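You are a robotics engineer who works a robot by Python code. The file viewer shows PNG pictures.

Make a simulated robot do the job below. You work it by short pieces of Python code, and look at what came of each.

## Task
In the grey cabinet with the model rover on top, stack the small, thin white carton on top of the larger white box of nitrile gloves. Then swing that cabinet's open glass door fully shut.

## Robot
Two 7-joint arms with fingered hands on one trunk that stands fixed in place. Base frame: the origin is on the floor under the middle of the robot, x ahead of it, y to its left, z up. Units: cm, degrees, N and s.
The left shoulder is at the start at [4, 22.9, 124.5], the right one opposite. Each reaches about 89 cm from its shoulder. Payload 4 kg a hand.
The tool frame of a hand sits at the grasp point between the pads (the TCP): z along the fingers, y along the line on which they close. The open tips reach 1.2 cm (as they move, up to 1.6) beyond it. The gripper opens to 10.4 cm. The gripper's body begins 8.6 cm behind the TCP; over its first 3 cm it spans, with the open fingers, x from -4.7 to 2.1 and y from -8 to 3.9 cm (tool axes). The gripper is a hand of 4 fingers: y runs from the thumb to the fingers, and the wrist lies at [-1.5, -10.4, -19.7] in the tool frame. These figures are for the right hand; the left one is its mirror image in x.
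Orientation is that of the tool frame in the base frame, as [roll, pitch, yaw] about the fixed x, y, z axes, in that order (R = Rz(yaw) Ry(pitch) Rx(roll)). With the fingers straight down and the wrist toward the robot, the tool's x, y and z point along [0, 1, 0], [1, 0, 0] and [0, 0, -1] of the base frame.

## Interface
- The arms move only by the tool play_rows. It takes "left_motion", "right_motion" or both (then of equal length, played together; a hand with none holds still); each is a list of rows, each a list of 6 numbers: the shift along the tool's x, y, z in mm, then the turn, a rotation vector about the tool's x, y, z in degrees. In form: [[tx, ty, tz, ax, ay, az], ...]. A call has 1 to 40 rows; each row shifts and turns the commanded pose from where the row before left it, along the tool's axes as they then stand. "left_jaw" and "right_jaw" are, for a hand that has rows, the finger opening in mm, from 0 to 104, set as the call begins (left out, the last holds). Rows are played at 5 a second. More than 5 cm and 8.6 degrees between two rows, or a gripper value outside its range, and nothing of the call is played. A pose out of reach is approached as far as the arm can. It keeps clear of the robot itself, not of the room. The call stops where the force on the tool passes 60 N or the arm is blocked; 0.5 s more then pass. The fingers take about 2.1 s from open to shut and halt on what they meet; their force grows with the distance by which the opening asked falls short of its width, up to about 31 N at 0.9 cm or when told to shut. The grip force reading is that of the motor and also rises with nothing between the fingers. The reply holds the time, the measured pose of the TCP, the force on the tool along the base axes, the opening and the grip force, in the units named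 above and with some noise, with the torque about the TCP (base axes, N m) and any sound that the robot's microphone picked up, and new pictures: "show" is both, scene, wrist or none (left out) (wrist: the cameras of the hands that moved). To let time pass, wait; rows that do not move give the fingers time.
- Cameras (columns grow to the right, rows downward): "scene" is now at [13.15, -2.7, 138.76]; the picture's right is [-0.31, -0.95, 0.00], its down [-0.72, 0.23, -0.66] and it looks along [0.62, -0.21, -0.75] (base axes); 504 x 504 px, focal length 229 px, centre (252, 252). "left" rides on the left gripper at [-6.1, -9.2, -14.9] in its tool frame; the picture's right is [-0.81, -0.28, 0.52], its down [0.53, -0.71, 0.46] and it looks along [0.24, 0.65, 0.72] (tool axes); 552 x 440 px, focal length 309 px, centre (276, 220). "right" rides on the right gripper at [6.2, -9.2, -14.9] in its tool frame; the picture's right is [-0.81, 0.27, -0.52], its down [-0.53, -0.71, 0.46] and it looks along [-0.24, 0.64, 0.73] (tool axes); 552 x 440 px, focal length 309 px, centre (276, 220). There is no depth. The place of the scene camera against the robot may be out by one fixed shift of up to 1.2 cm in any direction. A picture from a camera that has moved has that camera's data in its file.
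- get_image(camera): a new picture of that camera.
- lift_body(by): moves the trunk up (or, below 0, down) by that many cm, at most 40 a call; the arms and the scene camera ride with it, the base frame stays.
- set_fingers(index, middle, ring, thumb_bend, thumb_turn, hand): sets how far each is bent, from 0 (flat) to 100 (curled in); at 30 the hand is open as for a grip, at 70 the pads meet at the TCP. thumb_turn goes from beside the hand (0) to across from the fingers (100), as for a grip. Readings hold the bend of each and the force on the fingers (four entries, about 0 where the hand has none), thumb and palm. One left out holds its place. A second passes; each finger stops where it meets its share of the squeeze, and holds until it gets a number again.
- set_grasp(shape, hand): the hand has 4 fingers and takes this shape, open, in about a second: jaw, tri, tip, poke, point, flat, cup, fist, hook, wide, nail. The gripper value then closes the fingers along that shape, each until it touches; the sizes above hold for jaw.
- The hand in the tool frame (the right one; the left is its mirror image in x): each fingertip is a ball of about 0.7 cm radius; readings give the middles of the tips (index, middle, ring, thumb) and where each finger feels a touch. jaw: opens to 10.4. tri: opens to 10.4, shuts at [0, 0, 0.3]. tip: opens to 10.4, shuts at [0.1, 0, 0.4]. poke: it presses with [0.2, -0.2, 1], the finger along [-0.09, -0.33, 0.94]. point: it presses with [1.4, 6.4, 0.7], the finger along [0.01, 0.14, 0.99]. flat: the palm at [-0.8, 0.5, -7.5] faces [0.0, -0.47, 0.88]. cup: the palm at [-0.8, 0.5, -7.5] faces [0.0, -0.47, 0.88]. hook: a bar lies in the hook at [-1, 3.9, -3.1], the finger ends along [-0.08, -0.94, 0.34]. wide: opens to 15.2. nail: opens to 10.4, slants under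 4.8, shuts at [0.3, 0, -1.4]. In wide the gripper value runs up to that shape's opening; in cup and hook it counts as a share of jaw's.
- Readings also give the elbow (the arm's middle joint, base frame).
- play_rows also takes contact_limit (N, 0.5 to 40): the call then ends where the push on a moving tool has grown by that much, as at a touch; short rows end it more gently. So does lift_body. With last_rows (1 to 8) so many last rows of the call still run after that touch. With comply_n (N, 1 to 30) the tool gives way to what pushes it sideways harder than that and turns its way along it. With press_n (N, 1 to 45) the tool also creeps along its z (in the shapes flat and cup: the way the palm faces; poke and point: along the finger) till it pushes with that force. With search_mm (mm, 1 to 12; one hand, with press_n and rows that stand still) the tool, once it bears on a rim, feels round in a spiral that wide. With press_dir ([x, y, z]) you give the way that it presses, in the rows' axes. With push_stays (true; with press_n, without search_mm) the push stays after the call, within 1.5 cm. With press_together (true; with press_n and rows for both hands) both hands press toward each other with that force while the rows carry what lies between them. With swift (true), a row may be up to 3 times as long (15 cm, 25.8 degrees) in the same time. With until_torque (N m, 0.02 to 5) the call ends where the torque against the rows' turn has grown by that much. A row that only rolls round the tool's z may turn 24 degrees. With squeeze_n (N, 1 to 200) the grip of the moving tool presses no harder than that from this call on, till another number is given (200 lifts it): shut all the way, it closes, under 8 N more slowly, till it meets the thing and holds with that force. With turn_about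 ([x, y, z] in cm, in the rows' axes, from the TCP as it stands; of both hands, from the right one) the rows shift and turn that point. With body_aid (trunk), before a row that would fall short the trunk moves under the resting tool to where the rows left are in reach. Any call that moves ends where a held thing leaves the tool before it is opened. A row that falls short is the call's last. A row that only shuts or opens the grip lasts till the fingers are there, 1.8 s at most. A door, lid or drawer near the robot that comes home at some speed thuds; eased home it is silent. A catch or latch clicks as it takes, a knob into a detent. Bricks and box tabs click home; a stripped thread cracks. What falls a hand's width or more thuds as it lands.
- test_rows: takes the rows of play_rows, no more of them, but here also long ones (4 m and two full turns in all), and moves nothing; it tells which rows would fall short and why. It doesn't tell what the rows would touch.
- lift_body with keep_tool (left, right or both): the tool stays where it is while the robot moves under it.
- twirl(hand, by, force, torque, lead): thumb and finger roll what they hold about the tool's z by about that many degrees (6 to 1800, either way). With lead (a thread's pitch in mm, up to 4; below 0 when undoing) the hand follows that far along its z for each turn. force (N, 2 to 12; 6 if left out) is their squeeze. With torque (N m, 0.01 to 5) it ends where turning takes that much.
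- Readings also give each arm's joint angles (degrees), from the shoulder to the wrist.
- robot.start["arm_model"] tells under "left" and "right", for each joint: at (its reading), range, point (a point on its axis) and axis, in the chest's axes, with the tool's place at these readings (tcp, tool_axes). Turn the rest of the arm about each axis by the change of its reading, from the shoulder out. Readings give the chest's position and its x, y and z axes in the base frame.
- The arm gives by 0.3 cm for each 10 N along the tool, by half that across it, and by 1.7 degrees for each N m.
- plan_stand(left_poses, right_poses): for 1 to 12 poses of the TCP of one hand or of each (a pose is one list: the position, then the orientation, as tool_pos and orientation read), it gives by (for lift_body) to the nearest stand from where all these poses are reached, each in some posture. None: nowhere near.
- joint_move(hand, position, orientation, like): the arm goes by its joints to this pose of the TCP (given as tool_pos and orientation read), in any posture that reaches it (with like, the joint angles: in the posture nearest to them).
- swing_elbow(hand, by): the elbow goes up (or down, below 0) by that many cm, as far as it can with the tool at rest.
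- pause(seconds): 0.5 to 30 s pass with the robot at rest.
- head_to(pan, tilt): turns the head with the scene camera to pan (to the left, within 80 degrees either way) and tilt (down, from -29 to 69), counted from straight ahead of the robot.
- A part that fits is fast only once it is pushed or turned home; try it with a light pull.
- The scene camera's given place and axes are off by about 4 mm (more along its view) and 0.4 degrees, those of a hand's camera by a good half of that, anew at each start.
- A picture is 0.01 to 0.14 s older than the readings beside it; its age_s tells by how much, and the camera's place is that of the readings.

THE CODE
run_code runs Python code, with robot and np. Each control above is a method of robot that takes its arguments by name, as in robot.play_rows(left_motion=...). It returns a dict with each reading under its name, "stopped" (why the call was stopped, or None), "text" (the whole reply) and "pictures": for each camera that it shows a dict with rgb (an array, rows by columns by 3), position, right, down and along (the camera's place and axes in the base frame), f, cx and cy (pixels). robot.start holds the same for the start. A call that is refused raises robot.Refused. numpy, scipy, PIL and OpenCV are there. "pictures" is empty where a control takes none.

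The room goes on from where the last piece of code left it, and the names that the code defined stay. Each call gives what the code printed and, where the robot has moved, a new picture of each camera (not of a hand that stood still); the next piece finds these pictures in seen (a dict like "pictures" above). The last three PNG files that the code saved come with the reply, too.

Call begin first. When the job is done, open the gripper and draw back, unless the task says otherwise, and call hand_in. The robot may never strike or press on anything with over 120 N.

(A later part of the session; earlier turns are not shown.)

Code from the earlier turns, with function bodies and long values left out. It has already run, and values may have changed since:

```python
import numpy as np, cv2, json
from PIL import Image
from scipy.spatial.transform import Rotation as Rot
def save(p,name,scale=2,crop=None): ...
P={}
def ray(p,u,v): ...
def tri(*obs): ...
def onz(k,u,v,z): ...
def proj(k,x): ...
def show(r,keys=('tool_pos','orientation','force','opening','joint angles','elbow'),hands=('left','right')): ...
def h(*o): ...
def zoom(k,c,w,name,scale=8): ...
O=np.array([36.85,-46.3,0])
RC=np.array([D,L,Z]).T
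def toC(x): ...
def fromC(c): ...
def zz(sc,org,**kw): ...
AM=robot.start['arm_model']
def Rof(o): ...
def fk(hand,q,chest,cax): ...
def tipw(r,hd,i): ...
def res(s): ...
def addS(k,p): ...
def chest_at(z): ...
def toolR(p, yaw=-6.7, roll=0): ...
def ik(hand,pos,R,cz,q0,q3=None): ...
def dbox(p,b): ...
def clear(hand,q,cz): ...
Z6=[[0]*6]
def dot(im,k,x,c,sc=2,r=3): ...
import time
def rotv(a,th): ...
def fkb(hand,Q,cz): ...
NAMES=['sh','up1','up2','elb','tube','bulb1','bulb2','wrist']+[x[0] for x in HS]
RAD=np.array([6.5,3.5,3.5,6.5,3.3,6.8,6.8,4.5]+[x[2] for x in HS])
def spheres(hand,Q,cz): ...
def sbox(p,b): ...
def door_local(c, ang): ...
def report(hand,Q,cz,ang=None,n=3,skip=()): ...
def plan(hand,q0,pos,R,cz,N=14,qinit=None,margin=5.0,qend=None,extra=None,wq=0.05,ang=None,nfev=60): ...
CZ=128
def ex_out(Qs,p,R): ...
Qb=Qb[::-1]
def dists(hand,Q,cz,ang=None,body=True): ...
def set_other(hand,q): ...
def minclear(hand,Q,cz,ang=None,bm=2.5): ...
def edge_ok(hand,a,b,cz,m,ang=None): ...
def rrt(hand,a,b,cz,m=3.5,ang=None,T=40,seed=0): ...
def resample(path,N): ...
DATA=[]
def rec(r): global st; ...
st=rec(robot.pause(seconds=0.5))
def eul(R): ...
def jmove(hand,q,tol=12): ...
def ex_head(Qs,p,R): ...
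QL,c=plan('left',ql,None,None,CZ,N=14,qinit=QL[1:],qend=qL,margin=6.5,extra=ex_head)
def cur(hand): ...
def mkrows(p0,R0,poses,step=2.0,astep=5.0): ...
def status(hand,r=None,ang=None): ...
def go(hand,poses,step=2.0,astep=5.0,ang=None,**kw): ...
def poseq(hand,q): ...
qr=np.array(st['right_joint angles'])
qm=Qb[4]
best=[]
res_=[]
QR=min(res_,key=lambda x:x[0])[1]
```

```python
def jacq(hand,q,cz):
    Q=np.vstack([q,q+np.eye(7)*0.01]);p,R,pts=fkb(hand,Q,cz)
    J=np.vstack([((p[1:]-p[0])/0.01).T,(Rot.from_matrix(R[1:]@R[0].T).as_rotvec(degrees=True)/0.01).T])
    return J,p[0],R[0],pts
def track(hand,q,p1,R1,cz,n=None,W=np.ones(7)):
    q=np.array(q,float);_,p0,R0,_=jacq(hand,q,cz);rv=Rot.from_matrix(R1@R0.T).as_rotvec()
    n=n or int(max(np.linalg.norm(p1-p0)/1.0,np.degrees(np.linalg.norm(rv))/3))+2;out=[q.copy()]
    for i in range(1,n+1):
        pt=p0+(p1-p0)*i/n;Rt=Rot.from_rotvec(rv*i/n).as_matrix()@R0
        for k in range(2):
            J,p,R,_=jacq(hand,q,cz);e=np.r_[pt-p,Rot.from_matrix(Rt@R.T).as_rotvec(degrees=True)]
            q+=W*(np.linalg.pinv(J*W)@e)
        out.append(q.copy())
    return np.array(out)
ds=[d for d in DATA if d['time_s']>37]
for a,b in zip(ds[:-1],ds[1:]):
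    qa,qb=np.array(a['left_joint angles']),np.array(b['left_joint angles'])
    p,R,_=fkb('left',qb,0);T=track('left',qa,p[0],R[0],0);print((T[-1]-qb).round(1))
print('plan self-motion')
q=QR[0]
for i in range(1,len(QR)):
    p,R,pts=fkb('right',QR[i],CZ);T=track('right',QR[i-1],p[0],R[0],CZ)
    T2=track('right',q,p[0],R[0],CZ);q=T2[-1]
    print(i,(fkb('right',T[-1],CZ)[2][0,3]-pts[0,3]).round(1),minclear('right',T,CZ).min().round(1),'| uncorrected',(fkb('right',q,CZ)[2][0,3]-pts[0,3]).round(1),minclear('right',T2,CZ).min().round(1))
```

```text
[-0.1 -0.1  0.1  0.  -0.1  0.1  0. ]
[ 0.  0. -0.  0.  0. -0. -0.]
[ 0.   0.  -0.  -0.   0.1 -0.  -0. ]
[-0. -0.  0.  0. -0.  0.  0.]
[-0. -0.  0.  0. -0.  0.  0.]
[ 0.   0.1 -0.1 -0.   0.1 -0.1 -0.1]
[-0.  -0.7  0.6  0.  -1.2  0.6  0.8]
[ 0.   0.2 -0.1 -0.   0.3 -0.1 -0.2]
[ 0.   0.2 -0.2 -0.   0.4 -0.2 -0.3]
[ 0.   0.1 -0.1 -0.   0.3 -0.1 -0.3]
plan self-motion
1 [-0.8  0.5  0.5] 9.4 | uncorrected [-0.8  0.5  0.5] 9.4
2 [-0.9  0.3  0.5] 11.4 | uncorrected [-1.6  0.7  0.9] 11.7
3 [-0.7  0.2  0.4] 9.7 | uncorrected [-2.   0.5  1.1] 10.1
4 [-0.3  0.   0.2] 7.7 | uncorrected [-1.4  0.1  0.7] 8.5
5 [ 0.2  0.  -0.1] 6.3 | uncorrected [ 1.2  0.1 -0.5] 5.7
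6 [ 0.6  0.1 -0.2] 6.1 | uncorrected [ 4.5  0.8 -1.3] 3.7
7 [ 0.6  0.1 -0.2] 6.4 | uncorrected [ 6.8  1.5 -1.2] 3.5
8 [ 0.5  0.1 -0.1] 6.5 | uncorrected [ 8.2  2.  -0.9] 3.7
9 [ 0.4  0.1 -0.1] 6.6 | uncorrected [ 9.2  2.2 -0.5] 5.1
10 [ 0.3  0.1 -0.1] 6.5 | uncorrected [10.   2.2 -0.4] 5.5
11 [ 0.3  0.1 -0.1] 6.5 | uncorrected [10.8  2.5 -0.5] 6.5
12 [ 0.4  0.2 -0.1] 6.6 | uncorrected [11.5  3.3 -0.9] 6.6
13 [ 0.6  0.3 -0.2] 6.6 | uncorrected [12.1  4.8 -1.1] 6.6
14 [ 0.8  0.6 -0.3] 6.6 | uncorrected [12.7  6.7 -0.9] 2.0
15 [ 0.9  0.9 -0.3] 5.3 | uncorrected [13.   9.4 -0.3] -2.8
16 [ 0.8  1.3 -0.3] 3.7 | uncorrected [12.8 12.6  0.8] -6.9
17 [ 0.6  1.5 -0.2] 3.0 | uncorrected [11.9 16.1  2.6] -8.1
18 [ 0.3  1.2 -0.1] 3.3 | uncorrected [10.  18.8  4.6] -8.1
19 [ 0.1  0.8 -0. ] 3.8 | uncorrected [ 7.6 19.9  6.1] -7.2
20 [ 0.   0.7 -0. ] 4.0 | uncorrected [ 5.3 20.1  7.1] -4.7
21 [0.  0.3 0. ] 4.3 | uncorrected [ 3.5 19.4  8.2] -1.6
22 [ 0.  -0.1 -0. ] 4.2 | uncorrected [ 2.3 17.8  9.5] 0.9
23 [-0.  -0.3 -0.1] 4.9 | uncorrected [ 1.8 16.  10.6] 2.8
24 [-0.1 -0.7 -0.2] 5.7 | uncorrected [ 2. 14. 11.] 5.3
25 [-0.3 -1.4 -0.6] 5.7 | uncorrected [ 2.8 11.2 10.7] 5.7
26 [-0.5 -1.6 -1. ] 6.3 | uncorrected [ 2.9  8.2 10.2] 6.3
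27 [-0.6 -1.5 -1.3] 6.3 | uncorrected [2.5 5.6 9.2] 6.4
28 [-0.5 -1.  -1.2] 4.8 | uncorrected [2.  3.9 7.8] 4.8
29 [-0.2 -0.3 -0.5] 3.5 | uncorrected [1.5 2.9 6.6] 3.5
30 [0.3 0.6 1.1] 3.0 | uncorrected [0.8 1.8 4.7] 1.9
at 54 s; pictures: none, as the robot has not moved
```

```python
def nullv(hand,Q):
    n=len(Q);m=AM[hand];R=np.tile(np.eye(3),(n,1,1));t=np.zeros((n,3));cols=[]
    for i in range(7):
        p=np.array(m['point'][i]);a=np.array(m['axis'][i]);a=a/np.linalg.norm(a)
        pw=R@p+t;aw=R@a;cols.append(np.concatenate([np.cross(pw,aw)/30,aw],1))
        Ri=rotv(a,np.radians(Q[:,i]-m['at'][i]));t=np.einsum('nij,nj->ni',R,p-Ri@p)+t;R=R@Ri
    J=np.stack(cols,2)
    N=np.stack([(-1)**i*np.linalg.det(np.delete(J,i,2)) for i in range(7)],1)
    return N/np.linalg.norm(N,axis=1,keepdims=True)
def mk_null(hand,q0,w=2.0,more=None):
    def ex(Qs,p,R):
        B,N,_=Qs.shape;Qf=np.concatenate([np.tile(q0,(B,1,1)),Qs],1)
        nv=nullv(hand,((Qf[:,1:]+Qf[:,:-1])/2).reshape(-1,7)).reshape(B,N,7)
        r=(nv*np.diff(Qf,axis=1)).sum(-1)*w
        return r if more is None else np.concatenate([r,more(Qs,p,R)],1)
    return ex
def simulate(hand,Q,cz,q=None,ang=None,verbose=True):
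    q=np.array(Q[0] if q is None else q,float);worst=99
    for i in range(1,len(Q)):
        p,R,pts=fkb(hand,Q[i],cz);T=track(hand,q,p[0],R[0],cz);q=T[-1]
        mc=minclear(hand,T,cz,ang).min();worst=min(worst,mc)
        if verbose:print(i,(fkb(hand,q,cz)[2][0,3]-pts[0,3]).round(1),mc.round(1),end=' | ')
    print();return worst
def more(Qs,p,R):
    e=(fkb('right',Qs[:,-1],CZ)[2][:,3]-O)@RC
    return (e[:,1:2]-11.5)*1.0
t=time.time()
QR2,c=plan('right',qr,fromC([27.9,2.4,111.3]),toolR(70),CZ,N=30,qinit=QR[1:],margin=6.5,nfev=60,wq=0.06,extra=mk_null('right',qr,1.5,more))
print(c,time.time()-t);report('right',QR2,CZ);print(simulate('right',QR2,CZ))
```

```text
43.580411762549986 39.53150200843811
0 [  26  130   26  108  -50   86 -149] tcp [-13.6   6.  147.8] elb [-26. -29. 150.] [(9.4, 'rdoor', 'knuck'), (12.1, 'topobj', 'fing'), (13.8, 'top', 'tipf')]
1 [  14  130   32  111  -41   75 -151] tcp [-16.6  13.6 145.1] elb [-23. -26. 151.] [(12.7, 'rdoor', 'bulb2'), (14.4, 'topobj', 'fing'), (14.8, 'top', 'fing')]
2 [   5  127   38  114  -31   65 -154] tcp [-21.5  18.5 143.4] elb [-20. -24. 151.] [(10.9, 'rdoor', 'bulb2'), (15.2, 'door', 'fing'), (15.9, 'head', 'cam')]
3 [   0  122   43  117  -19   59 -157] tcp [-26.8  19.5 144. ] elb [-17. -24. 148.] [(9.4, 'rdoor', 'bulb2'), (14.2, 'head', 'tipt'), (14.6, 'door', 'fing')]
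4 [  -2  113   47  122   -8   56 -160] tcp [-30.9  16.6 146.5] elb [-15. -25. 143.] [(8.2, 'rdoor', 'bulb1'), (10.0, 'head', 'tipt'), (11.4, 'top', 'elb')]
5 [   0  101   50  126    2   57 -160] tcp [-33.4  10.7 149.4] elb [-14. -28. 137.] [(6.9, 'rdoor', 'elb'), (8.1, 'head', 'tipf'), (9.9, 'top', 'elb')]
6 [   3   87   54  129    6   58 -160] tcp [-34.4   3.6 150.9] elb [-13. -29. 129.] [(6.2, 'rdoor', 'elb'), (6.8, 'head', 'tipf'), (9.7, 'top', 'bulb1')]
7 [   6   72   59  132    6   59 -160] tcp [-34.3  -3.  150.6] elb [-13. -27. 120.] [(6.4, 'rdoor', 'elb'), (9.2, 'head', 'tipf'), (9.6, 'top', 'bulb2')]
8 [   7   59   66  132    5   59 -160] tcp [-32.7  -8.2 149.7] elb [-15. -25. 113.] [(6.4, 'rdoor', 'bulb2'), (9.8, 'top', 'bulb2'), (11.7, 'mid', 'elb')]
9 [   5   47   72  132    2   59 -159] tcp [-29.7 -11.3 147.8] elb [-18. -23. 107.] [(6.5, 'rdoor', 'bulb2'), (9.9, 'top', 'wrist'), (11.6, 'topobj', 'wrist')]
10 [   0   36   75  132    0   59 -158] tcp [-26.7 -13.  145.3] elb [-22. -21. 102.] [(6.5, 'rdoor', 'wrist'), (10.5, 'top', 'wrist'), (13.0, 'topobj', 'wrist')]
11 [  -7   28   75  132   -2   60 -155] tcp [-23.9 -13.2 142.3] elb [-27. -20.  99.] [(6.5, 'rdoor', 'wrist'), (13.3, 'top', 'wrist'), (14.6, 'key', 'bulb2')]
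12 [ -13   21   71  132   -3   61 -152] tcp [-21.4 -12.2 139. ] elb [-32. -20.  97.] [(6.5, 'rdoor', 'wrist'), (13.7, 'key', 'wrist'), (13.8, 'top', 'palm')]
13 [ -17   16   63  132   -3   64 -148] tcp [-19.6 -10.2 135.5] elb [-36. -19.  97.] [(6.5, 'rdoor', 'wrist'), (9.9, 'key', 'flange'), (12.3, 'chest', 'elb')]
14 [ -20   11   52  132   -2   66 -144] tcp [-18.8  -8.  132.2] elb [-39. -18.  96.] [(6.9, 'rdoor', 'cam'), (7.5, 'key', 'flange'), (9.5, 'chest', 'elb')]
15 [ -23    7   42  132    0   68 -140] tcp [-18.6  -6.3 129.1] elb [-42. -17.  96.] [(6.4, 'chest', 'elb'), (6.5, 'rdoor', 'cam'), (7.7, 'key', 'flange')]
16 [ -24    3   32  132    4   70 -136] tcp [-18.4  -5.  126.7] elb [-45. -16.  96.] [(3.6, 'chest', 'elb'), (6.7, 'key', 'cam'), (6.8, 'rdoor', 'cam')]
17 [ -23    1   23  132    8   70 -130] tcp [-17.9  -3.8 125.6] elb [-45. -14.  95.] [(2.0, 'chest', 'elb'), (7.0, 'key', 'cam'), (7.0, 'rdoor', 'cam')]
18 [ -18    1   16  132   13   71 -125] tcp [-16.6  -2.4 126.3] elb [-43. -12.  94.] [(2.0, 'chest', 'elb'), (6.4, 'rdoor', 'cam'), (6.8, 'key', 'cam')]
19 [  -9    2   11  130   19   70 -120] tcp [-13.7  -1.  127.4] elb [-39.  -8.  94.] [(2.2, 'chest', 'elb'), (7.6, 'rdoor', 'cam'), (7.7, 'mid', 'cam')]
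20 [   0    2    8  126   26   69 -114] tcp [ -9.8   1.1 128.5] elb [-35.  -4.  94.] [(2.2, 'chest', 'elb'), (6.9, 'rdoor', 'tipt'), (7.0, 'key', 'tipt')]
21 [   8    1    5  120   33   69 -109] tcp [ -5.3   3.9 128.7] elb [-33.   0.  94.] [(2.1, 'chest', 'elb'), (3.5, 'rdoor', 'tipt'), (6.8, 'key', 'tipt')]
22 [  15   -3    5  115   42   68 -106] tcp [ -0.2   6.1 127. ] elb [-32.   4.  96.] [(2.1, 'chest', 'elb'), (5.4, 'rdoor', 'tipf'), (6.0, 'top', 'tipf')]
23 [  19   -8    6  111   52   68 -103] tcp [  4.    8.5 124. ] elb [-32.   8.  97.] [(2.0, 'chest', 'elb'), (6.5, 'm1', 'cam'), (6.7, 'top', 'fing')]
24 [  26  -11   10  109   61   66 -102] tcp [  7.6   9.7 123.8] elb [-30.  12.  99.] [(4.1, 'chest', 'up2'), (5.7, 'm2', 'tipt'), (6.4, 'top', 'fing')]
25 [  34  -11   17  106   70   65 -104] tcp [ 12.    7.8 124.1] elb [-27.  14. 102.] [(6.0, 'top', 'fing'), (6.1, 'm2', 'thumb'), (6.4, 'rdoor', 'fing')]
26 [  41  -11   23  103   76   66 -108] tcp [ 15.2   5.7 123.2] elb [-25.  16. 104.] [(6.6, 'm2', 'thumb'), (6.6, 'rdoor', 'knuck'), (6.6, 'top', 'knuck')]
27 [  46  -11   30  101   81   70 -109] tcp [ 16.7   3.4 120.7] elb [-23.  17. 106.] [(6.5, 'top', 'cam'), (6.6, 'm2', 'thumb'), (6.6, 'rdoor', 'knuck')]
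28 [  50  -11   37   98   84   76 -108] tcp [ 17.2   1.2 116.6] elb [-22.  18. 108.] [(6.2, 'rdoor', 'palm'), (6.4, 'm2', 'flange'), (6.4, 'mid', 'tipt')]
29 [  58   -6   46   89   86   86 -101] tcp [ 18.3  -1.3 112.8] elb [-18.  17. 112.] [(3.7, 'mid', 'tipt'), (5.5, 'top', 'wrist'), (5.8, 'm1', 'bulb2')]
30 [ 75   9  52  49  91  91 -85] tcp [ 27.9   2.4 111.3] elb [-10.  12. 121.] [(3.0, 'mid', 'tipt'), (3.4, 'top', 'wrist'), (5.4, 'm2', 'bulb1')]
1 [-0.  0.  0.] 9.4 | 2 [-0.  0.  0.] 10.9 | 3 [-0.  0.  0.] 9.4 | 4 [-0.  0.  0.] 8.2 | 5 [-0.  0.  0.] 6.9 | 6 [ 0.  0. -0.] 6.2 | 7 [ 0.1  0.  -0. ] 6.2 | 8 [ 0.2  0.  -0. ] 6.4 | 9 [ 0.3  0.1 -0. ] 6.4 | 10 [ 0.3  0.1 -0.1] 6.5 | 11 [ 0.4  0.1 -0.1] 6.4 | 12 [ 0.4  0.1 -0.1] 6.5 | 13 [ 0.4  0.2 -0.2] 6.5 | 14 [ 0.3  0.3 -0.2] 6.5 | 15 [ 0.3  0.4 -0.2] 6.5 | 16 [ 0.2  0.4 -0.1] 5.6 | 17 [ 0.2  0.5 -0.1] 4.0 | 18 [ 0.1  0.5 -0. ] 4.0 | 19 [ 0.1  0.5 -0. ] 4.0 | 20 [ 0.1  0.5 -0. ] 4.2 | 21 [0.  0.4 0. ] 3.5 | 22 [0.  0.4 0. ] 3.4 | 23 [0.  0.4 0.1] 4.1 | 24 [0.  0.4 0.1] 4.2 | 25 [0.1 0.4 0.1] 5.7 | 26 [0.1 0.4 0.2] 6.0 | 27 [0.1 0.4 0.2] 6.5 | 28 [0.1 0.3 0.2] 6.2 | 29 [0.1 0.2 0.2] 3.7 | 30 [0.  0.1 0.1] 3.0 | 
3.003542941398598
at 54 s; pictures: none, as the robot has not moved
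```

```python
r=rec(robot.set_grasp(shape='tri',hand='right'))
r=rec(robot.play_rows(right_motion=Z6*4,right_jaw=50))
r=rec(robot.lift_body(by=CZ-st['chest position'][2]));status('right')
robot.head_to(pan=-60,tilt=15)
def follow(hand,Q,idx,mmin=3.0,dqmax=8,ang=None,**kw):
    for i in idx:
        p1,R1=poseq(hand,Q[i]);cz=st['chest position'][2]
        T=track(hand,st[hand+'_joint angles'],p1,R1,cz);mc=minclear(hand,T,cz,ang).min()
        if mc<mmin: print('predicted clearance',mc,'at',i);return False
        print(i,end=' ');r=go(hand,[(p1,R1)],ang=ang,**kw);dq=np.array(r[hand+'_joint angles'])-Q[i]
        miss=np.linalg.norm(p1-r[hand+'_tool_pos'])
        if r['stopped'] or np.abs(dq).max()>dqmax or miss>1: print('halt; dq',dq.round(0),'miss',miss);return False
    return True
follow('right',QR2,range(1,11))
```

```text
t 59.8 stop None q [  26.  130.   26.  109.  -50.   86. -149.] tcp [-13.62   6.05 147.25] elb [-26.4 -28.7 150.4] err [-0.3 -0.   0.5] F [0.5, 0.8, -0.4] cz 128.19 [(9.5, 'rdoor', 'knuck'), (12.2, 'topobj', 'fing'), (14.0, 'top', 'tipf')]
1 t 63.3 stop None q [  14.  130.   33.  110.  -41.   76. -151.] tcp [-16.74  13.64 145.51] elb [-23.4 -25.6 151.6] err [-0.3  0.   0.5] F [0.1, -0.4, -0.8] cz 128.18 [(13.2, 'rdoor', 'bulb2'), (14.9, 'topobj', 'fing'), (15.6, 'top', 'fing')]
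2 t 64.6 stop None q [   5.  127.   39.  114.  -32.   66. -154.] tcp [-21.4   18.45 143.53] elb [-19.9 -23.8 150.4] err [-0.2 -0.   0.6] F [0.1, -0.4, 0.2] cz 128.18 [(10.9, 'rdoor', 'bulb2'), (15.4, 'door', 'fing'), (16.0, 'head', 'cam')]
3 t 65.9 stop None q [  -1.  121.   45.  117.  -20.   59. -156.] tcp [-26.69  19.67 144.22] elb [-17.2 -23.6 148. ] err [-0.3 -0.   0.4] F [0.1, 0.0, 0.5] cz 128.18 [(9.6, 'rdoor', 'bulb2'), (14.0, 'head', 'tipt'), (14.6, 'top', 'elb')]
4 t 67.0 stop None q [  -3.  112.   50.  121.   -8.   57. -158.] tcp [-30.89  16.44 146.8 ] elb [-15.  -25.2 143.4] err [-0.2  0.1  0.4] F [0.1, -0.6, -0.5] cz 128.18 [(8.0, 'rdoor', 'elb'), (9.7, 'head', 'tipt'), (11.2, 'top', 'elb')]
5 t 68.3 stop None q [  -3.  101.   54.  126.    1.   56. -160.] tcp [-33.38  10.82 149.46] elb [-13.7 -27.4 136.9] err [-0.3  0.1  0.4] F [0.0, 0.2, -0.1] cz 128.18 [(6.7, 'rdoor', 'elb'), (7.8, 'head', 'tipf'), (9.7, 'top', 'elb')]
6 t 69.5 stop None q [   0.   87.   57.  129.    7.   58. -161.] tcp [-34.42   3.56 151.15] elb [-13.3 -28.6 129.2] err [-0.3 -0.   0.2] F [-0.2, -0.3, -0.4] cz 128.18 [(6.3, 'rdoor', 'elb'), (6.7, 'head', 'tipf'), (9.9, 'top', 'bulb1')]
7 t 70.7 stop None q [   4.   73.   62.  132.    7.   59. -161.] tcp [-34.15  -3.09 150.69] elb [-13.7 -27.8 120.6] err [-0.4  0.   0.3] F [0.4, 0.1, -0.5] cz 128.18 [(6.7, 'rdoor', 'bulb1'), (9.3, 'head', 'tipf'), (9.8, 'top', 'bulb1')]
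8 t 72.0 stop None q [  17.   58.   61.  132.    0.   58. -154.] tcp [-32.61  -8.19 150.13] elb [-12.9 -22.7 113.2] err [-0.4  0.1  0. ] F [-0.2, -0.5, 0.2] cz 128.05 [(5.8, 'rdoor', 'bulb1'), (9.2, 'top', 'bulb2'), (10.0, 'mid', 'elb')]
halt; dq [10. -1. -5. -0. -4. -0.  6.] miss 0.2440942608167335
at 72 s; pictures: scene, right, left
```

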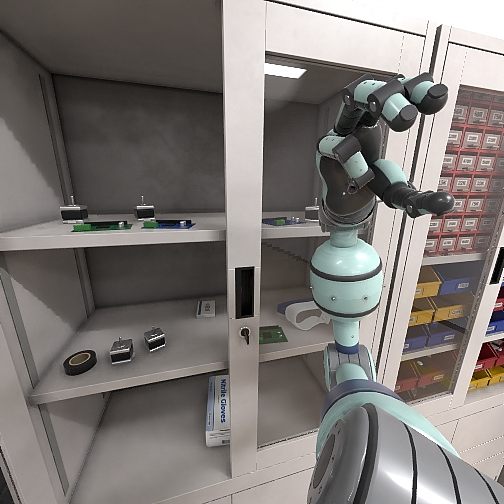

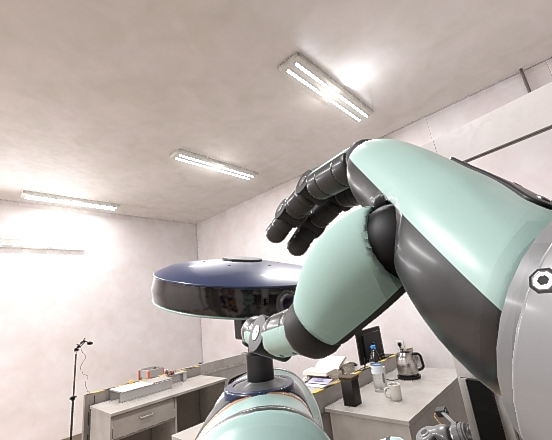

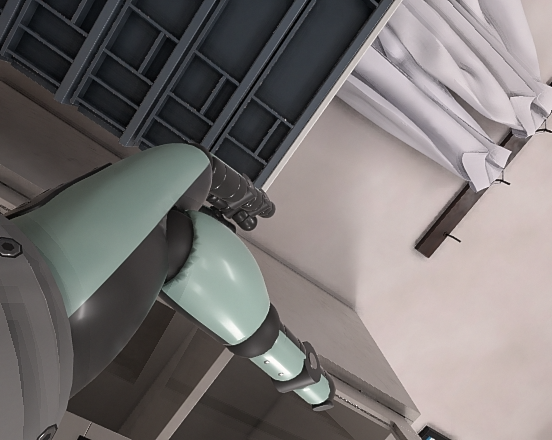

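```python
def limpen(hand,m,w=0.5):
    rg=np.array(AM[hand]['range'])
    return lambda Qs:((np.maximum(0,Qs-rg[:,1]+m)+np.maximum(0,rg[:,0]+m-Qs))*w).reshape(len(Qs),-1)
lp=limpen('right',np.array([20,17,20,14,20,18,24]),0.3)
def more2(Qs,p,R): return np.concatenate([more(Qs,p,R),lp(Qs)],1)
q0=np.array(st['right_joint angles'])
t=time.time()
QR3,c=plan('right',q0,fromC([27.9,2.4,111.3]),toolR(70),CZ,N=22,qinit=QR2[9:],margin=6.5,nfev=60,wq=0.06,extra=mk_null('right',q0,1.5,more2))
print(c,time.time()-t);report('right',QR3,CZ);print(simulate('right',QR3,CZ))
```

```text
40.92907468157385 19.614240169525146
0 [  17   58   61  132    0   58 -154] tcp [-33.   -8.4 150.1] elb [-13. -23. 113.] [(5.8, 'rdoor', 'bulb1'), (9.2, 'top', 'bulb2'), (10.0, 'mid', 'elb')]
1 [  13   49   72  131   -3   57 -148] tcp [-30.7 -12.6 149.5] elb [-15. -21. 108.] [(6.5, 'rdoor', 'bulb2'), (11.0, 'top', 'wrist'), (11.4, 'mid', 'elb')]
2 [   7   38   77  130   -6   57 -146] tcp [-26.3 -14.6 147.2] elb [-20. -19. 103.] [(6.7, 'rdoor', 'wrist'), (10.3, 'top', 'wrist'), (12.6, 'topobj', 'wrist')]
3 [  -1   27   78  130  -10   58 -144] tcp [-22.4 -14.3 143.4] elb [-25. -18.  99.] [(6.5, 'rdoor', 'wrist'), (12.7, 'top', 'flange'), (14.5, 'key', 'bulb2')]
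4 [  -8   19   74  131  -13   61 -142] tcp [-19.4 -12.4 138.8] elb [-31. -18.  97.] [(6.6, 'rdoor', 'wrist'), (12.3, 'top', 'knuck'), (13.9, 'chest', 'up2')]
5 [ -14   13   66  130  -14   65 -139] tcp [-18.   -9.1 134.1] elb [-36. -17.  96.] [(6.5, 'rdoor', 'wrist'), (9.6, 'key', 'flange'), (10.9, 'chest', 'elb')]
6 [ -18    9   55  130  -14   70 -135] tcp [-18.4  -5.7 130. ] elb [-40. -17.  95.] [(6.9, 'key', 'palm'), (6.9, 'rdoor', 'cam'), (8.0, 'chest', 'elb')]
7 [ -22    4   45  130  -13   75 -130] tcp [-20.   -3.6 126.7] elb [-43. -16.  95.] [(5.2, 'chest', 'elb'), (6.5, 'rdoor', 'cam'), (8.1, 'key', 'flange')]
8 [ -25    1   35  129   -9   80 -125] tcp [-21.1  -2.7 124.3] elb [-46. -15.  96.] [(2.9, 'chest', 'elb'), (6.7, 'key', 'cam'), (6.9, 'rdoor', 'cam')]
9 [ -24    0   26  129   -4   83 -118] tcp [-21.4  -2.3 123.6] elb [-46. -14.  95.] [(2.0, 'chest', 'elb'), (6.9, 'rdoor', 'cam'), (7.0, 'key', 'cam')]
10 [ -19    1   19  129    3   84 -112] tcp [-20.7  -2.2 124.4] elb [-44. -12.  95.] [(2.0, 'chest', 'elb'), (6.5, 'rdoor', 'cam'), (6.7, 'key', 'cam')]
11 [ -11    2   14  127   11   84 -107] tcp [-18.   -2.  125.5] elb [-40.  -9.  94.] [(2.2, 'chest', 'elb'), (7.4, 'rdoor', 'cam'), (8.0, 'key', 'cam')]
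12 [  -3    2    9  125   19   82 -102] tcp [-13.9  -0.9 126.5] elb [-36.  -6.  94.] [(2.3, 'chest', 'elb'), (7.8, 'mid', 'cam'), (8.1, 'key', 'thumb')]
13 [  5   1   6 120  28  80 -97] tcp [ -8.9   1.5 127.2] elb [-33.  -2.  94.] [(2.0, 'chest', 'elb'), (5.0, 'rdoor', 'tipt'), (5.5, 'key', 'tipt')]
14 [ 12  -1   4 115  37  77 -93] tcp [ -3.4   4.8 126.8] elb [-32.   3.  95.] [(2.2, 'chest', 'elb'), (4.5, 'rdoor', 'tipt'), (7.6, 'key', 'tipt')]
15 [ 19  -4   4 110  48  74 -89] tcp [  2.2   8.2 125.6] elb [-30.   6.  96.] [(3.1, 'chest', 'elb'), (6.1, 'rdoor', 'tipf'), (6.9, 'top', 'tipf')]
16 [ 25  -7   6 105  58  71 -87] tcp [  7.4  10.4 124.8] elb [-29.  10.  98.] [(5.2, 'chest', 'elb'), (6.4, 'm2', 'tipt'), (6.4, 'top', 'fing')]
17 [ 33  -7  13 102  67  70 -88] tcp [ 12.2   8.7 124.8] elb [-26.  12. 101.] [(6.2, 'top', 'fing'), (6.3, 'm2', 'thumb'), (6.5, 'rdoor', 'fing')]
18 [ 39  -6  20 100  74  69 -94] tcp [ 15.9   5.3 123.9] elb [-24.  13. 103.] [(6.5, 'm1', 'wrist'), (6.5, 'rdoor', 'knuck'), (6.7, 'mid', 'bulb2')]
19 [  44   -6   28   98   80   71 -100] tcp [ 18.    2.  121.5] elb [-22.  15. 105.] [(6.5, 'mid', 'bulb2'), (6.6, 'm2', 'flange'), (6.6, 'top', 'cam')]
20 [  49   -7   36   96   86   76 -103] tcp [ 18.3  -0.4 117. ] elb [-21.  16. 107.] [(6.2, 'rdoor', 'palm'), (6.3, 'm1', 'bulb2'), (6.5, 'm2', 'flange')]
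21 [  58   -5   45   89   88   87 -100] tcp [ 18.3  -1.8 112.8] elb [-18.  17. 111.] [(3.7, 'mid', 'tipt'), (5.5, 'top', 'wrist'), (5.6, 'm2', 'bulb2')]
22 [ 75   9  50  49  92  92 -85] tcp [ 27.9   2.4 111.3] elb [-10.  12. 121.] [(3.0, 'mid', 'tipt'), (3.4, 'top', 'wrist'), (5.3, 'm2', 'bulb1')]
1 [ 0.  0. -0.] 5.8 | 2 [ 0.1  0.  -0. ] 6.5 | 3 [ 0.1  0.  -0. ] 6.5 | 4 [ 0.2  0.  -0. ] 6.5 | 5 [ 0.2  0.1 -0.1] 6.5 | 6 [ 0.2  0.1 -0.1] 6.5 | 7 [ 0.2  0.2 -0.1] 6.5 | 8 [ 0.1  0.2 -0.1] 5.1 | 9 [ 0.1  0.3 -0.1] 4.2 | 10 [ 0.1  0.3 -0. ] 4.2 | 11 [ 0.1  0.3 -0. ] 4.2 | 12 [ 0.   0.3 -0. ] 4.4 | 13 [ 0.   0.2 -0. ] 4.3 | 14 [0.  0.2 0. ] 3.6 | 15 [0.  0.2 0. ] 4.5 | 16 [0.  0.2 0. ] 5.5 | 17 [0.  0.2 0. ] 6.1 | 18 [0.  0.2 0.1] 6.2 | 19 [0.1 0.2 0.1] 6.4 | 20 [0.1 0.2 0.1] 6.2 | 21 [0.1 0.1 0.1] 3.7 | 22 [0.  0.1 0.1] 3.0 | 
3.004350352875838
at 72 s; pictures: none, as the robot has not moved
```

```python
robot.head_to(pan=-50,tilt=25)
follow('right',QR3,range(1,12),dqmax=6)
```

```text
1 t 74.1 stop None q [  16.   48.   72.  132.   -6.   57. -145.] tcp [-30.86 -12.53 149.41] elb [-14.6 -19.8 108.1] err [-0.4  0.   0.1] F [0.0, -1.0, -0.1] cz 128.09 [(6.5, 'rdoor', 'bulb2'), (10.6, 'mid', 'elb'), (11.4, 'top', 'bulb2')]
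2 t 75.0 stop None q [  10.   37.   77.  130.   -9.   57. -143.] tcp [-26.42 -14.54 147.24] elb [-19.  -18.1 102.8] err [-0.3 -0.1 -0.1] F [0.4, 0.6, 0.3] cz 128.03 [(6.9, 'rdoor', 'wrist'), (10.5, 'top', 'wrist'), (12.9, 'topobj', 'wrist')]
3 t 76.1 stop None q [   2.   27.   78.  131.  -12.   58. -142.] tcp [-22.47 -14.2  143.47] elb [-24.5 -16.9  98.7] err [-0.2 -0.   0. ] F [-0.7, 0.4, 0.4] cz 127.98 [(6.5, 'rdoor', 'wrist'), (12.7, 'top', 'flange'), (13.9, 'key', 'bulb2')]
4 t 77.2 stop None q [  -5.   19.   75.  130.  -14.   62. -140.] tcp [-19.48 -12.47 138.9 ] elb [-30.6 -16.5  96.4] err [-0.1  0.   0. ] F [-0.2, 0.7, -0.3] cz 128.0 [(6.5, 'rdoor', 'wrist'), (12.4, 'top', 'knuck'), (13.8, 'chest', 'up2')]
5 t 78.3 stop None q [ -11.   13.   66.  130.  -16.   66. -138.] tcp [-17.79  -9.06 133.97] elb [-35.2 -16.   95.6] err [-0.   0.   0.4] F [-0.3, 0.0, 0.0] cz 128.17 [(6.1, 'rdoor', 'wrist'), (9.3, 'key', 'flange'), (10.6, 'chest', 'elb')]
6 t 79.6 stop None q [ -16.    8.   56.  130.  -15.   70. -134.] tcp [-18.4   -5.67 130.28] elb [-39.  -15.7  95.3] err [ 0.  -0.1  0.3] F [0.3, -0.3, -0.6] cz 128.19 [(6.8, 'rdoor', 'wrist'), (7.0, 'key', 'palm'), (7.7, 'chest', 'elb')]
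7 t 80.8 stop None q [ -26.   10.   42.  130.   -7.   74. -138.] tcp [-20.08  -3.61 126.95] elb [-42.4 -19.6  97. ] err [-0.  -0.   0.3] F [0.6, 0.7, 0.6] cz 128.21 [(6.5, 'rdoor', 'cam'), (8.0, 'key', 'flange'), (8.1, 'chest', 'elb')]
halt; dq [-4.  5. -3.  0.  5. -2. -8.] miss 0.11598356190618937
at 81 s; pictures: scene, right
```

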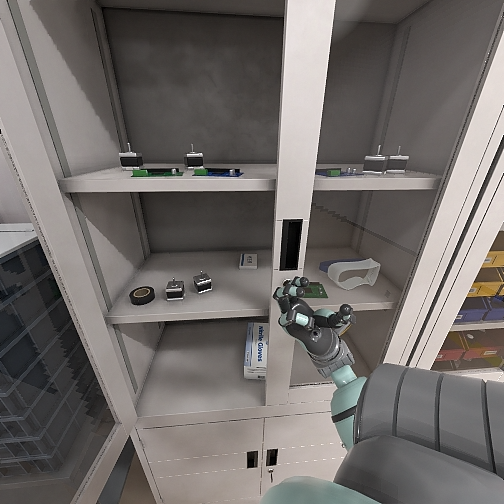

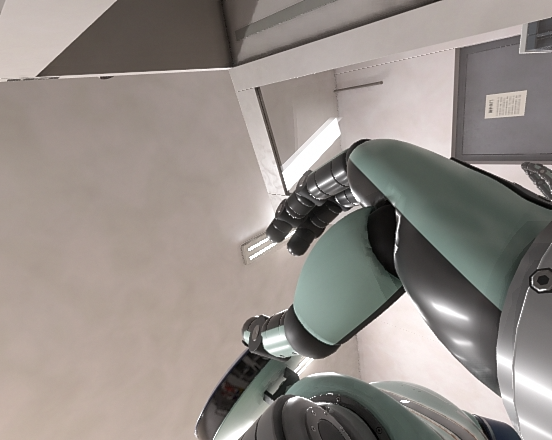

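```python
def lim2(hand,lo,hi,w=0.5):
    lo=np.array(lo);hi=np.array(hi)
    return lambda Qs:((np.maximum(0,Qs-hi)+np.maximum(0,lo-Qs))*w).reshape(len(Qs),-1)
LO=[-50,9.5,-130,15,-145,-98,-150];HI=[150,130,130,131,145,100,150]
lp=lim2('right',LO,HI,0.6)
q0=np.array(st['right_joint angles'])
t=time.time()
QR4,c=plan('right',q0,fromC([27.9,2.4,111.3]),toolR(70),CZ,N=18,qinit=resample(np.vstack([q0,QR3[8:]]),18)[1:],margin=6.0,nfev=70,wq=0.06,extra=mk_null('right',q0,1.5,more2))
print(c,time.time()-t);report('right',QR4,CZ);print(simulate('right',QR4,CZ))
```

```text
37.41462264736565 11.870558738708496
0 [ -26   10   42  130   -7   74 -138] tcp [-20.1  -3.7 127. ] elb [-42. -20.  97.] [(6.5, 'rdoor', 'cam'), (8.0, 'key', 'flange'), (8.1, 'chest', 'elb')]
1 [ -29    9   34  129   -3   82 -132] tcp [-21.8  -3.9 124.6] elb [-44. -20.  97.] [(6.3, 'rdoor', 'cam'), (6.5, 'key', 'cam'), (7.7, 'chest', 'elb')]
2 [ -28    9   25  128    2   89 -126] tcp [-22.8  -4.8 123.2] elb [-44. -20.  97.] [(6.1, 'key', 'cam'), (6.5, 'rdoor', 'cam'), (7.3, 'chest', 'elb')]
3 [ -24   10   17  128   10   95 -120] tcp [-22.7  -5.9 122.9] elb [-42. -18.  96.] [(6.0, 'key', 'cam'), (6.5, 'rdoor', 'cam'), (7.1, 'chest', 'elb')]
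4 [ -17   10   11  129   18   99 -114] tcp [-20.8  -6.7 122.8] elb [-39. -15.  95.] [(6.8, 'key', 'cam'), (7.0, 'rdoor', 'cam'), (7.2, 'chest', 'elb')]
5 [  -9   11    5  128   28  100 -108] tcp [-17.4  -6.4 122.8] elb [-36. -12.  94.] [(7.2, 'chest', 'elb'), (9.4, 'rdoor', 'cam'), (9.7, 'key', 'cam')]
6 [  -2   11   -1  127   39   98 -103] tcp [-12.7  -4.3 122.9] elb [-33.  -9.  94.] [(5.9, 'key', 'tipt'), (6.9, 'chest', 'elb'), (8.4, 'rdoor', 'tipt')]
7 [  4  10  -6 124  48  94 -99] tcp [-7.700e+00 -1.000e-01  1.232e+02] elb [-31.  -6.  94.] [(3.2, 'key', 'tipt'), (3.9, 'rdoor', 'tipt'), (6.5, 'chest', 'elb')]
8 [  9  10  -9 121  57  89 -96] tcp [ -3.1   5.3 123.7] elb [-29.  -3.  95.] [(4.7, 'rdoor', 'tipf'), (6.7, 'chest', 'elb'), (8.5, 'key', 'tipt')]
9 [ 14   9  -9 117  66  83 -95] tcp [  1.6   8.9 124.1] elb [-27.  -1.  96.] [(6.1, 'rdoor', 'fing'), (7.7, 'chest', 'elb'), (8.4, 'top', 'tipf')]
10 [ 19   9  -6 114  75  79 -96] tcp [  6.4  10.  124.4] elb [-25.   1.  97.] [(6.4, 'm2', 'tipt'), (6.4, 'rdoor', 'fing'), (6.6, 'top', 'fing')]
11 [ 23  10  -1 111  83  77 -99] tcp [ 10.7   9.  124.7] elb [-23.   2.  98.] [(6.0, 'm2', 'thumb'), (6.0, 'top', 'fing'), (6.1, 'rdoor', 'fing')]
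12 [  27    9    4  108   89   76 -103] tcp [ 14.    6.8 124.3] elb [-22.   3.  99.] [(6.0, 'top', 'fing'), (6.1, 'rdoor', 'knuck'), (6.3, 'm2', 'thumb')]
13 [  31    9    8  106   93   77 -109] tcp [ 16.1   4.5 124.1] elb [-20.   5. 101.] [(6.0, 'mid', 'bulb2'), (6.0, 'top', 'fing'), (6.1, 'rdoor', 'knuck')]
14 [  35    9   12  104   95   80 -113] tcp [ 17.2   2.2 123.8] elb [-19.   6. 102.] [(5.9, 'top', 'knuck'), (6.0, 'mid', 'bulb2'), (6.0, 'rdoor', 'palm')]
15 [  40    9   15  100   95   84 -115] tcp [1.780e+01 1.000e-01 1.233e+02] elb [-17.   7. 104.] [(5.8, 'mid', 'bulb1'), (5.9, 'rdoor', 'palm'), (5.9, 'top', 'knuck')]
16 [  44    8   21   94   95   91 -114] tcp [ 18.3  -3.  119.7] elb [-16.   9. 106.] [(5.2, 'mid', 'bulb1'), (5.5, 'top', 'wrist'), (5.8, 'rdoor', 'bulb1')]
17 [  57    9   33   77  101  100 -104] tcp [ 21.5  -2.4 113.1] elb [-13.  11. 112.] [(3.8, 'm2', 'bulb2'), (3.9, 'mid', 'tipt'), (4.2, 'top', 'wrist')]
18 [ 71  14  38  49 106  98 -84] tcp [ 27.9   2.4 111.3] elb [ -9.  10. 119.] [(3.0, 'mid', 'tipt'), (3.4, 'top', 'wrist'), (4.6, 'm2', 'bulb1')]
1 [ 0.  0. -0.] 6.2 | 2 [ 0.  0. -0.] 5.8 | 3 [ 0.  0. -0.] 5.9 | 4 [-0. -0.  0.] 5.8 | 5 [-0. -0.  0.] 6.8 | 6 [ 0. -0.  0.] 5.9 | 7 [ 0. -0.  0.] 3.0 | 8 [ 0. -0.  0.] 3.2 | 9 [ 0. -0.  0.] 4.5 | 10 [ 0. -0.  0.] 5.9 | 11 [-0. -0.  0.] 5.9 | 12 [ 0.  0. -0.] 5.9 | 13 [ 0.  0. -0.] 5.9 | 14 [ 0.  0. -0.] 5.9 | 15 [0. 0. 0.] 5.8 | 16 [0. 0. 0.] 5.3 | 17 [0. 0. 0.] 3.8 | 18 [-0. -0. -0.] 3.0 | 
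3.010213872727681
at 81 s; pictures: none, as the robot has not moved
```

```python
addS('s8',seen['scene'])
robot.head_to(pan=-40,tilt=30)
follow('right',QR4,range(1,11),dqmax=6,mmin=2.5,contact_limit=8)
```

```text
1 t 83.5 stop None q [ -30.   13.   32.  128.   -1.   82. -135.] tcp [-21.62  -4.04 124.75] elb [-42.4 -21.6  98.1] err [ 0.  -0.1  0.2] F [0.0, -0.1, 0.2] cz 128.19 [(5.9, 'rdoor', 'cam'), (6.0, 'key', 'cam'), (9.5, 'mid', 'cam')]
2 t 84.7 stop None q [ -29.   12.   23.  128.    4.   90. -130.] tcp [-22.91  -4.76 123.34] elb [-42.6 -20.8  97.6] err [-0.  -0.1  0.1] F [0.3, -0.9, 0.1] cz 128.07 [(5.9, 'key', 'cam'), (6.5, 'rdoor', 'cam'), (8.9, 'chest', 'elb')]
3 t 86.0 stop None q [ -24.   13.   16.  128.   11.   96. -123.] tcp [-22.59  -5.93 123.02] elb [-40.4 -19.   96.5] err [ 0.  -0.   0.1] F [-0.2, -0.3, -0.5] cz 128.12 [(5.5, 'key', 'cam'), (6.2, 'rdoor', 'cam'), (9.1, 'chest', 'elb')]
4 t 87.2 stop None q [ -17.   14.    9.  129.   20.  100. -118.] tcp [-20.91  -6.98 122.83] elb [-37.5 -16.   95.3] err [0.1 0.1 0.2] F [-0.6, -0.2, 1.1] cz 128.06 [(6.5, 'key', 'cam'), (6.9, 'rdoor', 'cam'), (9.0, 'chest', 'elb')]
5 t 89.1 stop None q [  -9.   14.    3.  128.   29.  101. -112.] tcp [-17.35  -6.27 122.98] elb [-34.2 -12.8  94.7] err [ 0.  -0.1  0.2] F [1.0, 0.7, 0.5] cz 128.06 [(9.0, 'chest', 'elb'), (9.4, 'rdoor', 'cam'), (9.7, 'key', 'cam')]
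6 t 91.5 stop None q [  -2.   14.   -2.  127.   40.  101. -106.] tcp [-12.72  -4.34 122.75] elb [-31.4  -9.4  94.6] err [0.1 0.1 0.4] F [0.1, 0.9, 0.8] cz 128.09 [(5.9, 'key', 'tipt'), (8.4, 'rdoor', 'tipt'), (8.5, 'chest', 'elb')]
7 t 94.6 stop None q [   5.   14.   -8.  124.   50.   97. -101.] tcp [-7.6100e+00  7.0000e-02  1.2337e+02] elb [-28.9  -6.5  95.1] err [0.1 0.1 0.4] F [-0.2, 0.5, 0.9] cz 128.18 [(3.4, 'key', 'tipt'), (3.8, 'rdoor', 'tipt'), (8.5, 'chest', 'elb')]
8 t 97.9 stop None q [ 11.  12. -11. 121.  59.  91. -98.] tcp [ -3.14   5.22 123.94] elb [-27.2  -3.5  95.5] err [-0.1  0.   0.5] F [-0.1, -0.3, 0.1] cz 128.06 [(4.8, 'rdoor', 'tipf'), (8.4, 'chest', 'elb'), (8.6, 'key', 'tipt')]
9 t 100.6 stop None q [ 15.  12. -11. 118.  68.  86. -96.] tcp [  1.58   8.83 124.13] elb [-25.6  -1.7  96.5] err [-0.   0.   0.6] F [-0.5, -0.4, -0.2] cz 128.25 [(6.0, 'rdoor', 'fing'), (7.9, 'top', 'tipf'), (9.3, 'chest', 'elb')]
10 t 103.2 stop None q [ 20.  12.  -8. 114.  77.  82. -97.] tcp [  6.51  10.06 124.71] elb [-23.4   0.1  97.7] err [ 0.  -0.1  0.7] F [-0.3, 0.5, 1.0] cz 128.23 [(5.7, 'top', 'fing'), (6.3, 'rdoor', 'fing'), (7.3, 'm2', 'tipt')]
at 103 s; pictures: scene, right
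```

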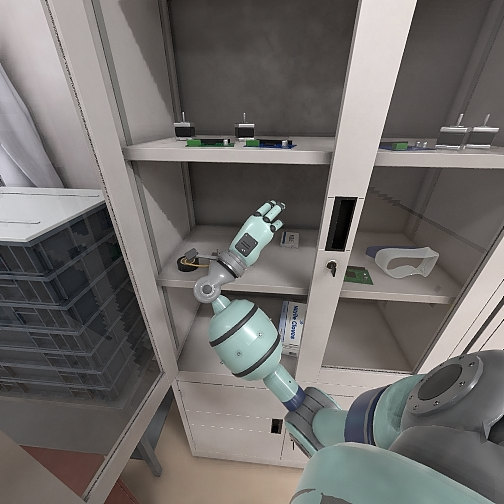

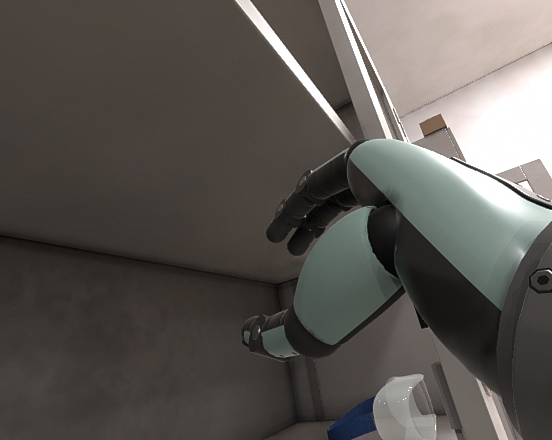

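```python
def overlay(k,hand,name,sc=2):
    p=P[k];im=cv2.resize(np.array(p['rgb']).astype(np.uint8),None,fx=sc,fy=sc,interpolation=cv2.INTER_CUBIC)
    S=spheres(hand,st[hand+'_joint angles'],st['chest position'][2])[0][0]
    for s,rad in zip(S,RAD):
        z=(s-p['position'])@p['along']
        if z>8: cv2.circle(im,tuple(int(v) for v in proj(k,s)*sc),int(rad/z*p['f']*sc),(255,0,255),1)
    Image.fromarray(im).save(name)
addS('s9',seen['scene']);overlay('s9','right','ov.png')
follow('right',QR4,range(11,16),dqmax=6,mmin=3,contact_limit=8)
addS('s10',robot.get_image(camera='scene')['pictures']['scene']);overlay('s10','right','ov2.png')
```

```text
11 t 105.4 stop None q [  25.   12.   -3.  111.   85.   79. -100.] tcp [ 10.71   9.19 125.05] elb [-21.9   1.8  98.8] err [-0.  -0.   0.7] F [-0.1, 0.6, -0.3] cz 128.23 [(5.0, 'top', 'fing'), (6.2, 'rdoor', 'fing'), (6.9, 'm2', 'thumb')]
12 t 107.5 stop None q [  28.   12.    2.  109.   91.   79. -104.] tcp [ 14.01   6.71 124.32] elb [-20.3   2.5  99.9] err [ 0.  -0.1  0.9] F [-0.9, -0.3, 0.1] cz 128.18 [(5.2, 'top', 'fing'), (5.9, 'rdoor', 'knuck'), (6.7, 'mid', 'bulb2')]
13 t 109.2 stop None q [  32.   12.    6.  106.   95.   79. -108.] tcp [ 16.06   4.46 124.24] elb [-19.1   3.8 101.2] err [ 0.  -0.1  0.8] F [-0.1, 0.0, 1.2] cz 128.18 [(5.1, 'top', 'fing'), (6.1, 'rdoor', 'knuck'), (6.2, 'mid', 'bulb2')]
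14 t 110.7 stop None q [  35.   12.   10.  104.   97.   83. -113.] tcp [ 17.22   2.11 124.03] elb [-17.7   4.8 102.5] err [-0.  -0.   0.7] F [-0.9, -0.7, 0.8] cz 128.19 [(5.0, 'top', 'knuck'), (6.0, 'mid', 'bulb1'), (6.0, 'rdoor', 'palm')]
15 t 112.1 stop None q [  40.   13.   11.  100.   98.   89. -115.] tcp [ 1.7860e+01 -5.0000e-02  1.2341e+02] elb [-16.    5.5 104.5] err [0.1 0.  0.9] F [-0.2, -0.1, -0.2] cz 128.3 [(4.9, 'top', 'cam'), (5.9, 'rdoor', 'palm'), (6.0, 'mid', 'bulb1')]
at 112 s; pictures: scene, right, ov.png, ov2.png
```

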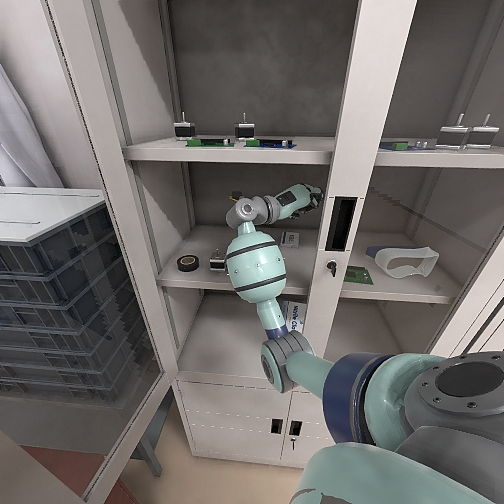

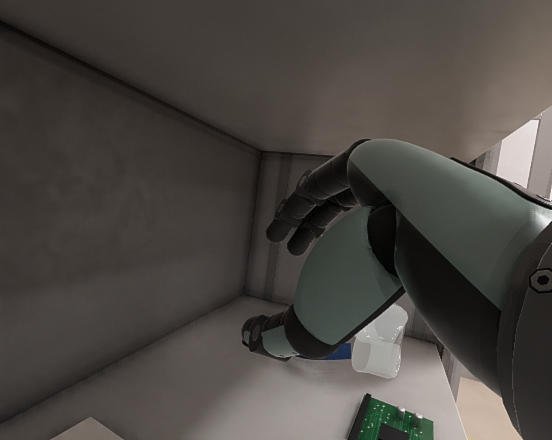

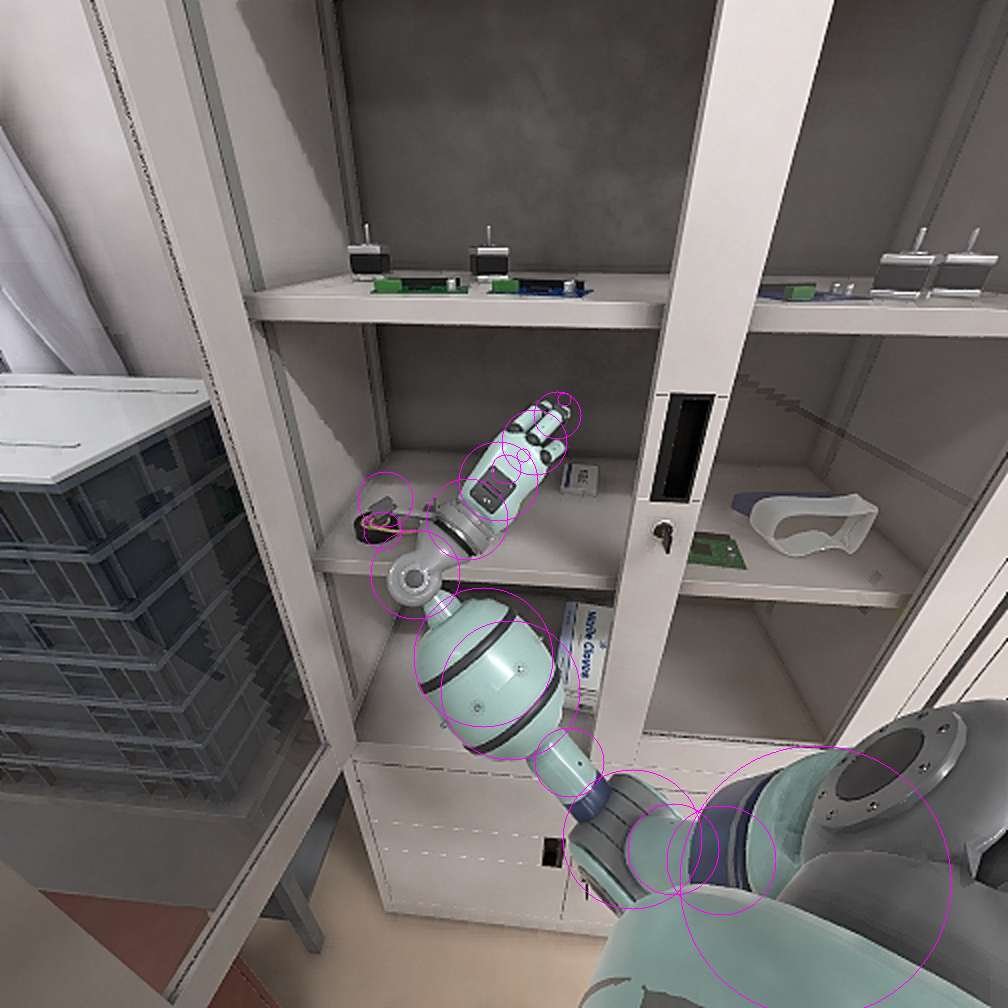

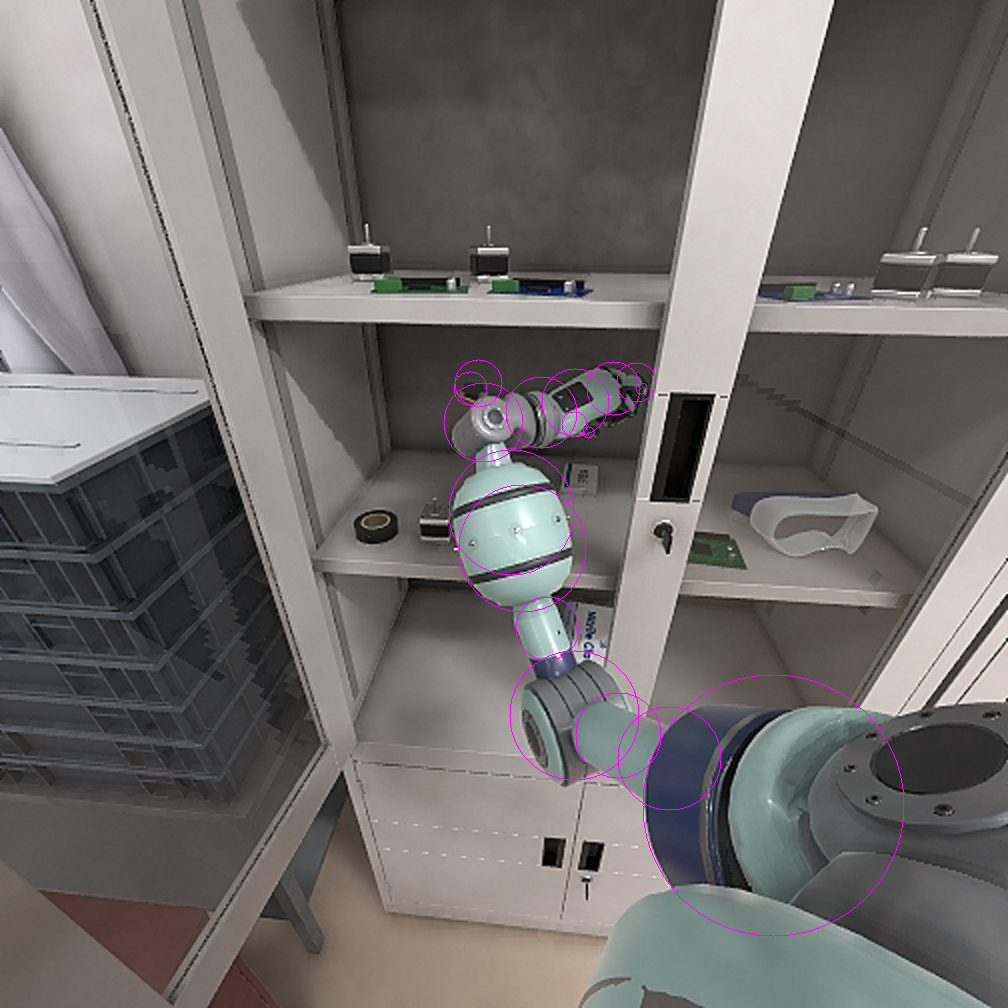

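```python
def snap(k,cam='right'):
    p=robot.get_image(camera=cam)['pictures'][cam]
    if cam=='scene': addS(k,p)
    else: P[k]=p
    return P[k]
snap('r2')
follow('right',QR4,[16],dqmax=8,mmin=3,contact_limit=8);snap('r3')
follow('right',np.array([(QR4[16]+QR4[17])/2]),[0],dqmax=8,mmin=3,contact_limit=8);snap('r4')
save(P['r3'],'a.png');save(P['r4'],'b.png')
```

```text
16 t 114.3 stop None q [  44.   12.   18.   94.   98.   96. -114.] tcp [ 18.2   -2.66 120.12] elb [-15.    7.1 106.4] err [-0.  -0.1  0.7] F [-0.9, 0.2, 0.7] cz 128.3 [(4.3, 'top', 'wrist'), (5.2, 'rdoor', 'bulb1'), (5.8, 'mid', 'bulb1')]
0 t 116.4 stop None q [  50.   11.   24.   86.  101.   99. -109.] tcp [ 20.34  -3.37 116.78] elb [-13.4   8.5 109. ] err [ 0.1 -0.1  0.7] F [0.2, -0.3, 0.4] cz 128.3 [(3.4, 'top', 'wrist'), (4.4, 'rdoor', 'bulb1'), (4.9, 'm2', 'bulb2')]
at 116 s; pictures: scene, right, a.png, b.png
```

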